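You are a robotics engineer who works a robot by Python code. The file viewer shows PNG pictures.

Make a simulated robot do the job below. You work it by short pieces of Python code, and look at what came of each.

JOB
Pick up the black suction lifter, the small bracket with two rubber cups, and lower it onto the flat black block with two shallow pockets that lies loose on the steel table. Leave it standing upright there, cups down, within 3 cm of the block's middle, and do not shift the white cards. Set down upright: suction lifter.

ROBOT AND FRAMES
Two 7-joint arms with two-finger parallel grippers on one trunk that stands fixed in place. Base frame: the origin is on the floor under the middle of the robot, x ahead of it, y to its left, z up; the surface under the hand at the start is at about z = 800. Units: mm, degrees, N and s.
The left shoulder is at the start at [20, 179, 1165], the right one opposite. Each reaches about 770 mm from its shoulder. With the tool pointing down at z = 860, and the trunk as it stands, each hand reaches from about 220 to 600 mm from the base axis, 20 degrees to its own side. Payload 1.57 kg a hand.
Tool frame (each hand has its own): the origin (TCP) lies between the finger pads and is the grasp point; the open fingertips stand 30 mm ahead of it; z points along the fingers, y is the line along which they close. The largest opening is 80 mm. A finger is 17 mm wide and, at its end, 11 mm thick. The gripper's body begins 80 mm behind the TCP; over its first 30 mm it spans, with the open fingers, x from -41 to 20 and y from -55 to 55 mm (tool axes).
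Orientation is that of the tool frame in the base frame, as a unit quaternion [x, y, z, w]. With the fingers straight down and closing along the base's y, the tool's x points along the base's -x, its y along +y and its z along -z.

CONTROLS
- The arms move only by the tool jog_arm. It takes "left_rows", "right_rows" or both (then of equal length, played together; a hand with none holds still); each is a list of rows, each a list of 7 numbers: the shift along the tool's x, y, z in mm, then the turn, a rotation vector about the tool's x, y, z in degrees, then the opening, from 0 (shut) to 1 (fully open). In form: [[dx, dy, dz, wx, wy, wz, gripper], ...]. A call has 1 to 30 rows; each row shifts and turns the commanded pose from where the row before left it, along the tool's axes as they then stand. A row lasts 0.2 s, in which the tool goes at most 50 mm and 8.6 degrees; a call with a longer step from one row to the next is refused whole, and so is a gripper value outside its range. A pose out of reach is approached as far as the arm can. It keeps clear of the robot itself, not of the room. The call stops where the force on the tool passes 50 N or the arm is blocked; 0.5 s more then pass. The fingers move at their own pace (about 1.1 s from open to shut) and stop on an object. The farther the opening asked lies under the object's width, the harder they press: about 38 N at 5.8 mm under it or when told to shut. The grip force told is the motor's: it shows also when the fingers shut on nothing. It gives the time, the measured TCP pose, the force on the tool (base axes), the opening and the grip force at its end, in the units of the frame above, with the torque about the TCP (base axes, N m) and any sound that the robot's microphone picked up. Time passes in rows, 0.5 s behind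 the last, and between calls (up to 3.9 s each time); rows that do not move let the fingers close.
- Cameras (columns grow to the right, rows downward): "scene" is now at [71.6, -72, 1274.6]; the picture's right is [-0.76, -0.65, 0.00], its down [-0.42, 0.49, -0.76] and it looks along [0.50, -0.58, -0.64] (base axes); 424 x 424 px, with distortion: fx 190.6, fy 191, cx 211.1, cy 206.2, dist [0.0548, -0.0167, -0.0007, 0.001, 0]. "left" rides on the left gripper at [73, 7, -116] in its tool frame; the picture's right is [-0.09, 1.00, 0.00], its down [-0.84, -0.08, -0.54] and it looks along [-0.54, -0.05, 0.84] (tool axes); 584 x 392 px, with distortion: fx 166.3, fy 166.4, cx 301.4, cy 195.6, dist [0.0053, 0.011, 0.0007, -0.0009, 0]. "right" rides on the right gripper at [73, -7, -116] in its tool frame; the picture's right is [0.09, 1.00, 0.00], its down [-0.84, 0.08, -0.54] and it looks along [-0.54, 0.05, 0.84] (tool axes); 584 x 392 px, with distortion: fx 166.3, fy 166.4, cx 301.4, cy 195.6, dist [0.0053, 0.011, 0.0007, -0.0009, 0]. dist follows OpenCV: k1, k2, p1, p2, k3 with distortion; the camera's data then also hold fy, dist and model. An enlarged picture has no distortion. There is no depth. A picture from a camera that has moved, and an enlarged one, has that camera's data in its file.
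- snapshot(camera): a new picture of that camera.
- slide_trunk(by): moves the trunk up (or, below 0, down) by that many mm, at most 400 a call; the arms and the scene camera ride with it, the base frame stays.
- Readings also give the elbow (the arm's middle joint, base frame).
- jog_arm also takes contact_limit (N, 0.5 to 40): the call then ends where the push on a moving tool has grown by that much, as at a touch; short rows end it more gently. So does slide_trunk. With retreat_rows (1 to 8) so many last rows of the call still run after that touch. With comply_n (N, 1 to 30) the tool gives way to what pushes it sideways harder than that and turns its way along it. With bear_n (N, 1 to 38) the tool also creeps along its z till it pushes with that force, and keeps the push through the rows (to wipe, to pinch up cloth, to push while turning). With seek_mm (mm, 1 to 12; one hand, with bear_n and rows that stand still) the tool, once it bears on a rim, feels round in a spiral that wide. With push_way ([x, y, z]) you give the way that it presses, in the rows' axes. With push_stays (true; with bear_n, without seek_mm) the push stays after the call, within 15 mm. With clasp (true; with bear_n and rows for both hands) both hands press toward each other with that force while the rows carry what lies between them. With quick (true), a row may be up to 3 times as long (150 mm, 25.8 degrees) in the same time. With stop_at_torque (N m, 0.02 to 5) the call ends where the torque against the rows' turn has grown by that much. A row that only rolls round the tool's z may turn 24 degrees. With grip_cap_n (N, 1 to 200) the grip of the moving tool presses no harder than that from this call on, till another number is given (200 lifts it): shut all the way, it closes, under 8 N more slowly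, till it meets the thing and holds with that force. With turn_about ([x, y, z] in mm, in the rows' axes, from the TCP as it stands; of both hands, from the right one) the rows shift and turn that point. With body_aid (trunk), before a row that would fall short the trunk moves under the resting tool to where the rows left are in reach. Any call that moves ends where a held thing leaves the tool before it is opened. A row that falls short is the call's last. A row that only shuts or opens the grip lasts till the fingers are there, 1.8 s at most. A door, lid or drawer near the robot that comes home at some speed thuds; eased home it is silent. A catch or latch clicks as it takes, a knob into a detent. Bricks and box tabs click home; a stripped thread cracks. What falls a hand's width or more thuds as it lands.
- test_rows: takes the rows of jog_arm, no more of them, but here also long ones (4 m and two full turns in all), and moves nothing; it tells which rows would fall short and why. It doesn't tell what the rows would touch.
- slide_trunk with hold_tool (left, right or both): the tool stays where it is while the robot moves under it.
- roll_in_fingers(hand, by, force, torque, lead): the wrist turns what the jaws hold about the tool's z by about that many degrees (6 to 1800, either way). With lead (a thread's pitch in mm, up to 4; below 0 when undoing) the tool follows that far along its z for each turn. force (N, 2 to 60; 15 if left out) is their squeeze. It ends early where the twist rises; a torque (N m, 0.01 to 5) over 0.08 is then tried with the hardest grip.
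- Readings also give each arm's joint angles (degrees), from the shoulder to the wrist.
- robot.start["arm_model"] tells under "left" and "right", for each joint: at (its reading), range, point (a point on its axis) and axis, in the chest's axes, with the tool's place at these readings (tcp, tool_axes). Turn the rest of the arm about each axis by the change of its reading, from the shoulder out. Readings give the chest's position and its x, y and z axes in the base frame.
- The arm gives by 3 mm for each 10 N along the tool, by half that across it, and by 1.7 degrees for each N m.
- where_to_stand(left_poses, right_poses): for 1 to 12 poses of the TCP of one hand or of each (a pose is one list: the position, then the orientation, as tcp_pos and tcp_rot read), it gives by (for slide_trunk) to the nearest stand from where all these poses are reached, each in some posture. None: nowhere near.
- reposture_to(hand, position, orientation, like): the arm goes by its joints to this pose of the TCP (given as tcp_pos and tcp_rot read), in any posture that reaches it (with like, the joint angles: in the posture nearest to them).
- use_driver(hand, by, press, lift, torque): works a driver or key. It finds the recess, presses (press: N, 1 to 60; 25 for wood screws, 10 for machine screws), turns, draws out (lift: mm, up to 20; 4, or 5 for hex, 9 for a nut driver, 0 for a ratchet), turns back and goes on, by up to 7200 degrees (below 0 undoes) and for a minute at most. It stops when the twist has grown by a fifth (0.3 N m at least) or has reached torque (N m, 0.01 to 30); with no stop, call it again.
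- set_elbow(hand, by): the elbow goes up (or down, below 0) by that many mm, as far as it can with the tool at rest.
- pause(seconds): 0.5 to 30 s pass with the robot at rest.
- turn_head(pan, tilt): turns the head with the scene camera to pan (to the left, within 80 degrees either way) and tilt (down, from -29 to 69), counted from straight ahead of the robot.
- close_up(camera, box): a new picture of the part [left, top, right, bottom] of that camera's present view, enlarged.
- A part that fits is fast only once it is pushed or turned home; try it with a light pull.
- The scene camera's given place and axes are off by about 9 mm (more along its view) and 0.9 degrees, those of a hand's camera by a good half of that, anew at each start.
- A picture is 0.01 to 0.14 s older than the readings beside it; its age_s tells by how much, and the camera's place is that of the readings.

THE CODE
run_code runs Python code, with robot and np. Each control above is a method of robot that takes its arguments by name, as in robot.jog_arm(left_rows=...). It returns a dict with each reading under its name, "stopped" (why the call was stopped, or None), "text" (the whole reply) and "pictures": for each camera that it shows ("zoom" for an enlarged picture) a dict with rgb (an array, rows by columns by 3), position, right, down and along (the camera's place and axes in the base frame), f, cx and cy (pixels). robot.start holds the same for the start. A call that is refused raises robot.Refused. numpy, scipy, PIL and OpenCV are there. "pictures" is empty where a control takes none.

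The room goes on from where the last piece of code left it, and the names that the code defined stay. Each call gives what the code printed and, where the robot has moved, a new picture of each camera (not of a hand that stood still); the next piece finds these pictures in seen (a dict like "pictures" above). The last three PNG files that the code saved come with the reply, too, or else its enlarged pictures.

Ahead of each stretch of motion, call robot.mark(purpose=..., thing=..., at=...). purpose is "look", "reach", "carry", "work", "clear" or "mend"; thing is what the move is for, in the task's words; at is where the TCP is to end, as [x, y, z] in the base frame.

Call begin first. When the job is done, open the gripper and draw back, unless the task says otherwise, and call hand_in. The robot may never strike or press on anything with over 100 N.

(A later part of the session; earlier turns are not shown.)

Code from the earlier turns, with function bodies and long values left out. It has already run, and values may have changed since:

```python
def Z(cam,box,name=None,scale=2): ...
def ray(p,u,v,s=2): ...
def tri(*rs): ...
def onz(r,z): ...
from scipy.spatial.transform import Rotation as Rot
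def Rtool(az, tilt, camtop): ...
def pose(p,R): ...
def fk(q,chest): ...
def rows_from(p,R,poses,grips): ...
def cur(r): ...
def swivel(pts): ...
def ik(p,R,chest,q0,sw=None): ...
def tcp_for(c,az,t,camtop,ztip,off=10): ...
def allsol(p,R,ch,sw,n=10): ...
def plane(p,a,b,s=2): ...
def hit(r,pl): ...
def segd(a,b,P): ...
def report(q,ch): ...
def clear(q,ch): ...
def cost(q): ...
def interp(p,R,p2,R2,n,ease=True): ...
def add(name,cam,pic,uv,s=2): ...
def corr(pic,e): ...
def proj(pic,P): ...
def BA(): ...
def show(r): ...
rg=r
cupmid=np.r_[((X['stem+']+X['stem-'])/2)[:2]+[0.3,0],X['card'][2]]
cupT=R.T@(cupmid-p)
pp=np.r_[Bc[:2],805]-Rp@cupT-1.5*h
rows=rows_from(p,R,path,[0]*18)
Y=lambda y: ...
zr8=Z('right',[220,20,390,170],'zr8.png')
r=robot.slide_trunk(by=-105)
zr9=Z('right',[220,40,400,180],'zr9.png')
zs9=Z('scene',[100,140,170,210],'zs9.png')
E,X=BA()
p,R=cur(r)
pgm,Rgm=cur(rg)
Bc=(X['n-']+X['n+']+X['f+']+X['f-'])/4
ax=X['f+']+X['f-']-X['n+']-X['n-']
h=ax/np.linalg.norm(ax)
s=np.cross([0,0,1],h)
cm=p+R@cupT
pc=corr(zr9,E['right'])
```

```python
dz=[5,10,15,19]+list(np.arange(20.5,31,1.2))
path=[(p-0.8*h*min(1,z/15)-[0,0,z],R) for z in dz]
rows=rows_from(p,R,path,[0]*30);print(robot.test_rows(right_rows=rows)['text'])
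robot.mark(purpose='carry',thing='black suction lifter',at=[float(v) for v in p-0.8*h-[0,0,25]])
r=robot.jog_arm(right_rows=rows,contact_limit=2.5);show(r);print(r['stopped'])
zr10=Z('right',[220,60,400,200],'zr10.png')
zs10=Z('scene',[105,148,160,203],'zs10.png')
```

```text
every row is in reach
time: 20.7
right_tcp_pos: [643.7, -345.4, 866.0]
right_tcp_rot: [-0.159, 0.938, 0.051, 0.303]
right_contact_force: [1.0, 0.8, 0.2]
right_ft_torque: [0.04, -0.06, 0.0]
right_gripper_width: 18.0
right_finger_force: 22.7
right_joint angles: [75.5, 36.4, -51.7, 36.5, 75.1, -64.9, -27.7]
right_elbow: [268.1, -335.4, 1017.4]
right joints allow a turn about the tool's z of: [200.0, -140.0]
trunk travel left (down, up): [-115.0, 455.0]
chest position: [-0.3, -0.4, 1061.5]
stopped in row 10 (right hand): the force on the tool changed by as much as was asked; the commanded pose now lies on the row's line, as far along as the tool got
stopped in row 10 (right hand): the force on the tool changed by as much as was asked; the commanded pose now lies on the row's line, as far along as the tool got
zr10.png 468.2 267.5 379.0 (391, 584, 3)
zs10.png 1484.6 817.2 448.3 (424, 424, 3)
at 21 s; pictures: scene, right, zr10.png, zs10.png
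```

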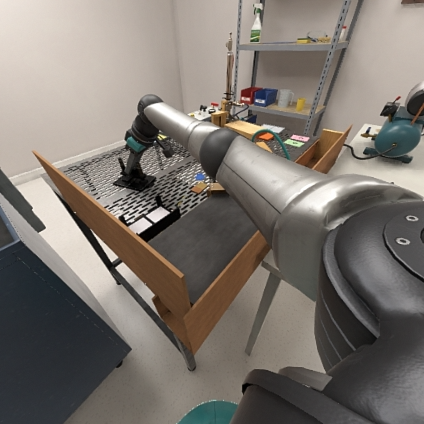

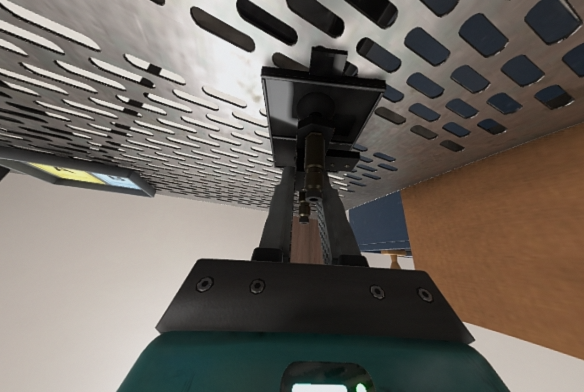

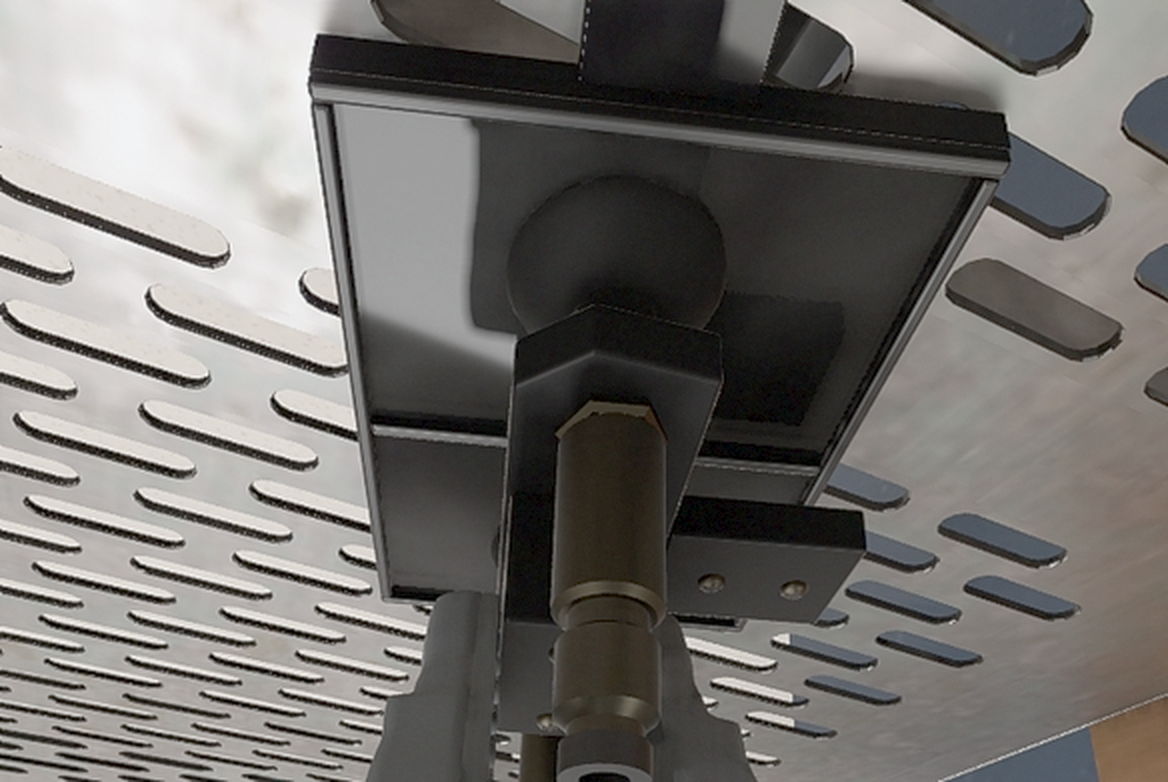

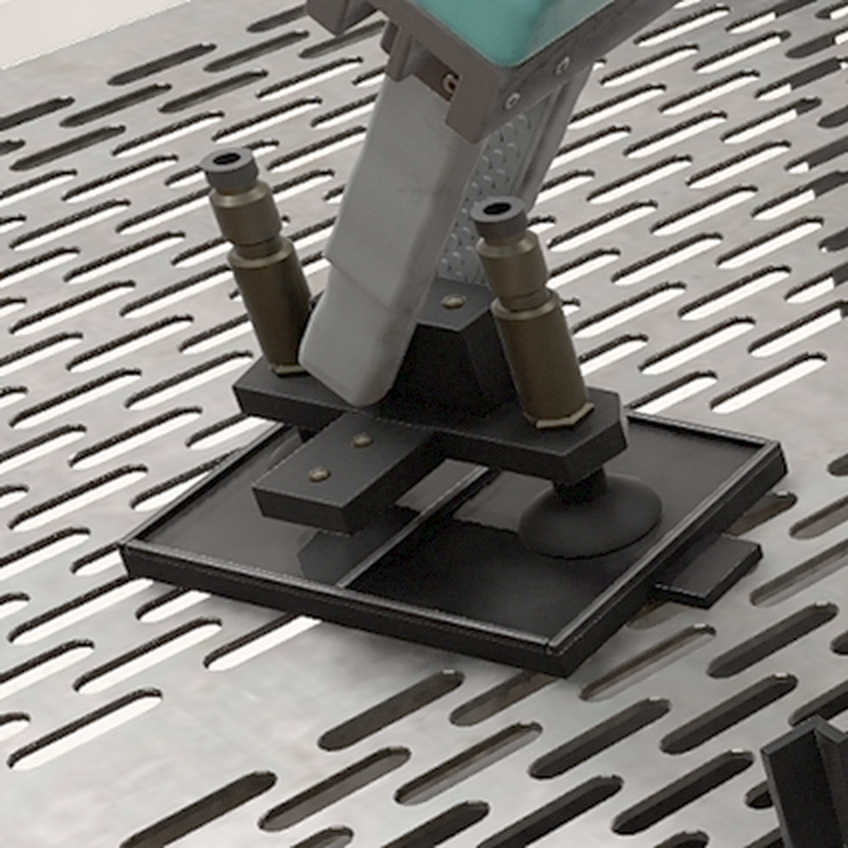

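```python
p,R=cur(r)
pe=p-45*h+[0,0,105]
path=[(p,R)]*4+interp(p,R,pe,R,7)
rows=rows_from(p,R,path,[.3,.42,.55,.55]+[.55]*7);t=robot.test_rows(right_rows=rows)['text'];print(t);assert 'every row' in t
robot.mark(purpose='clear',thing='black suction lifter',at=[float(v) for v in pe])
r=robot.jog_arm(right_rows=rows);show(r)
zr11=Z('right',[220,0,400,140],'zr11.png')
zs11=Z('scene',[105,148,160,203],'zs11.png')
zl11=Z('left',[0,110,170,230],'zl11.png')
```

```text
every row is in reach
time: 24.1
right_tcp_pos: [602.1, -360.2, 969.4]
right_tcp_rot: [-0.159, 0.938, 0.051, 0.304]
right_contact_force: [0.0, 0.6, -0.4]
right_ft_torque: [0.0, 0.0, -0.01]
right_gripper_width: 43.8
right_finger_force: 0.1
right_joint angles: [80.8, 47.0, -49.1, 55.2, 74.8, -79.2, -17.6]
right_elbow: [235.7, -378.5, 1045.6]
right joints allow a turn about the tool's z of: [190.0, -150.0]
trunk travel left (down, up): [-115.0, 455.0]
chest position: [-0.3, -0.4, 1061.5]
zr11.png 480.2 267.0 551.3 (391, 584, 3)
zs11.png 1484.6 817.2 448.3 (424, 424, 3)
zl11.png 549.7 958.5 279.2 (391, 584, 3)
at 24 s; pictures: scene, right, zr11.png, zs11.png, zl11.png
```

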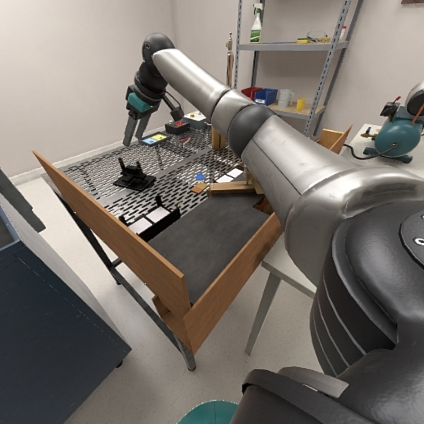

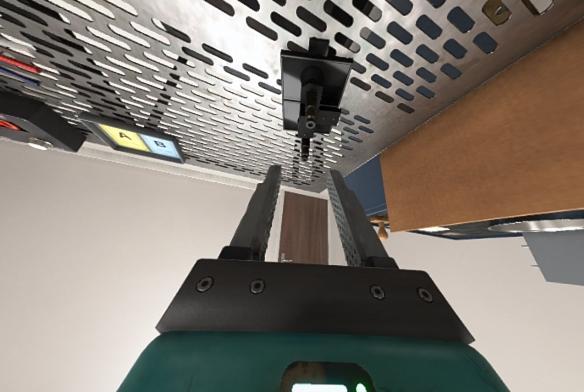

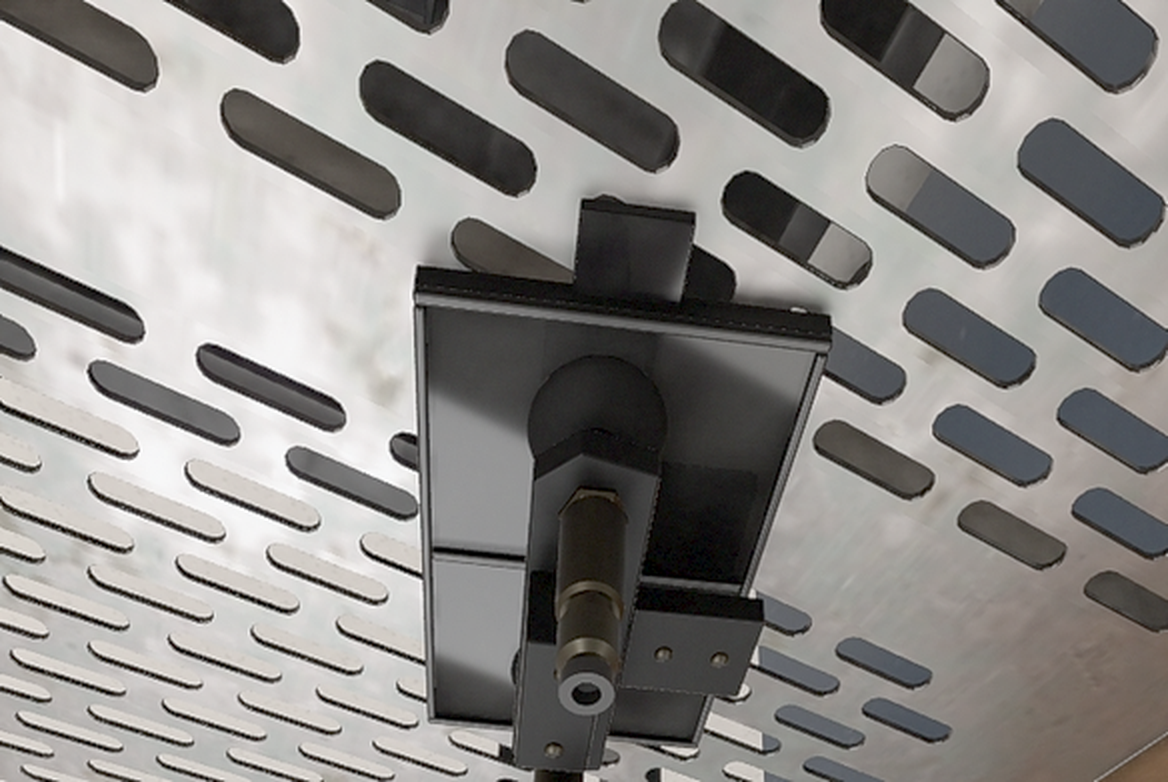

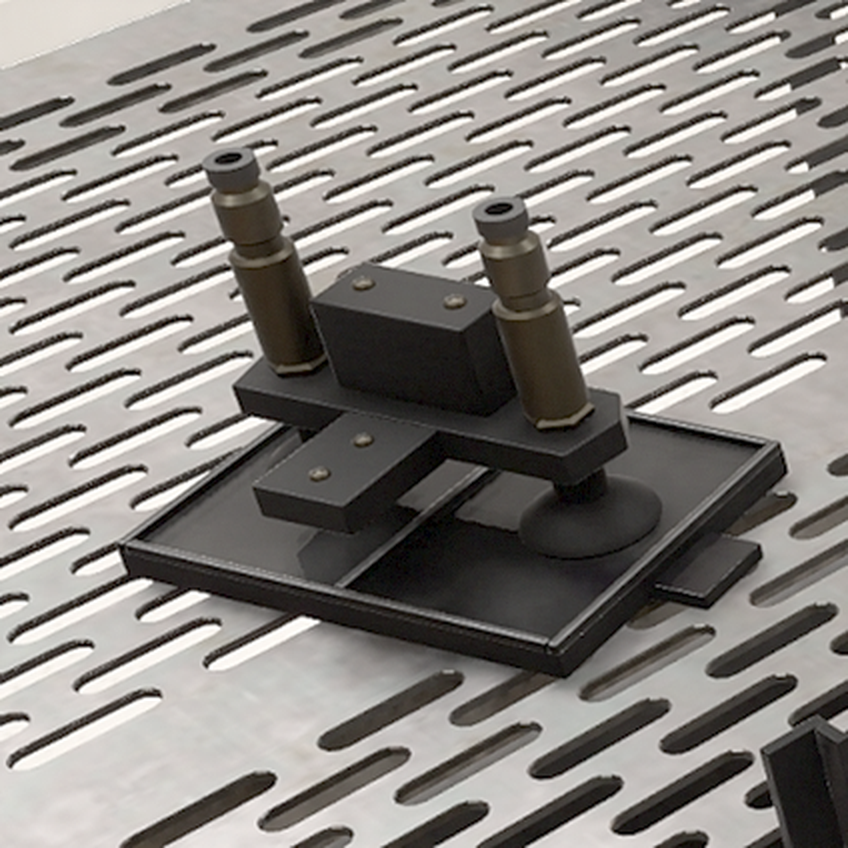

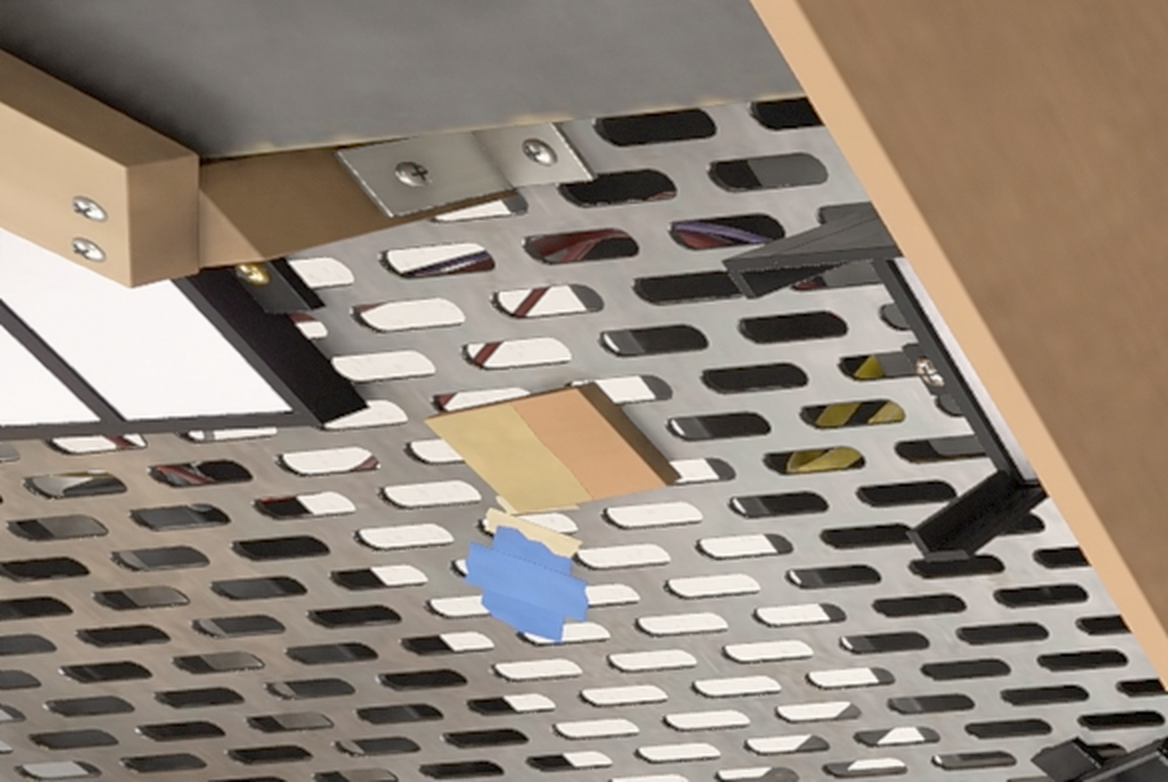

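```python
a=corr(zr11,E['right']);b=corr(zs11,E['scene'])
Q={k:tri(ray(a,*u),ray(b,*v))[0] for k,u,v in (('stem+',(586,693),(500,208)),('scr-',(553,749),(363,284)),('tab1',(663,654),(362,439)),('tab2',(718,659),(318,473)),('n-',(415,298),(779,441)),('n+',(829,349),(555,651)),('f+',(697,746),(118,545)))}
ks=['stem+','scr-','tab1','tab2'];A=np.array([X[k] for k in ks]);B=np.array([Q[k] for k in ks])
Rr=Rot.align_vectors(B-B.mean(0),A-A.mean(0))[0]
c=Rr.apply(cupmid-A.mean(0))+B.mean(0);m=(Q['n-']+Q['f+'])/2
print('cups middle',c,'block middle',m,'offset',np.linalg.norm((c-m)[:2]),'tilt',np.degrees(np.arccos(Rr.apply([0,0,1])[2])))
c1=Z('scene',[110,140,260,260],'c1.png')
```

```text
cups middle [ 651.2 -338.1  805.5] block middle [ 650.6 -336.6  807.5] offset 1.6251923920424074 tilt 0.28824238062950847
c1.png 544.1 285.0 229.1 (424, 424, 3)
at 24 s; pictures: c1.png
```

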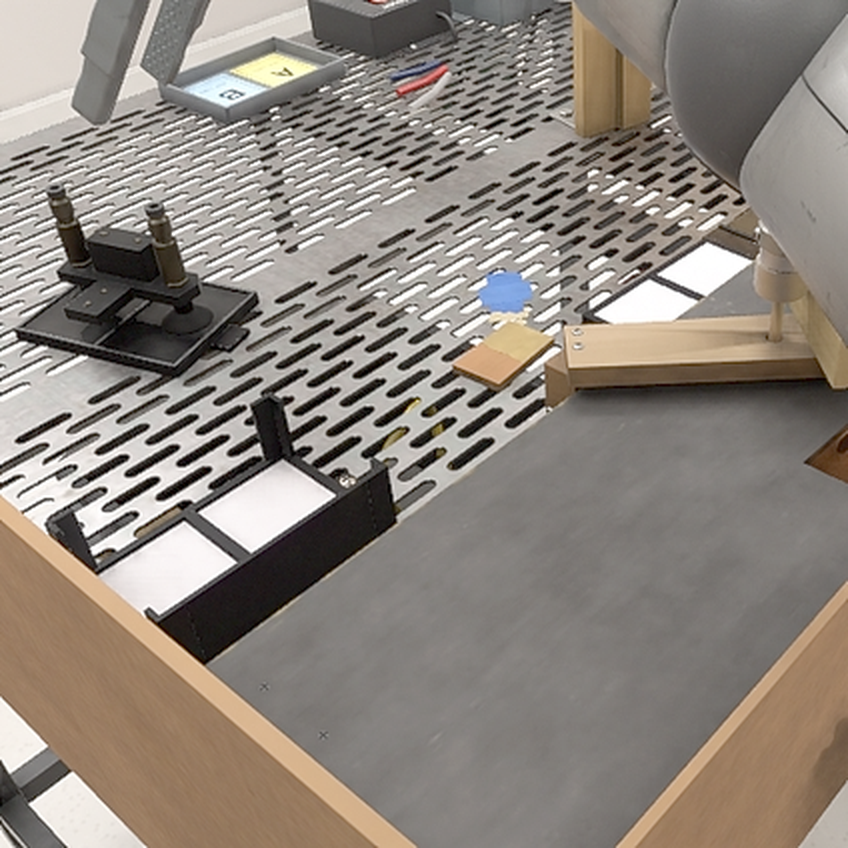

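Request:
hand_in()

```text
Handed in.
```

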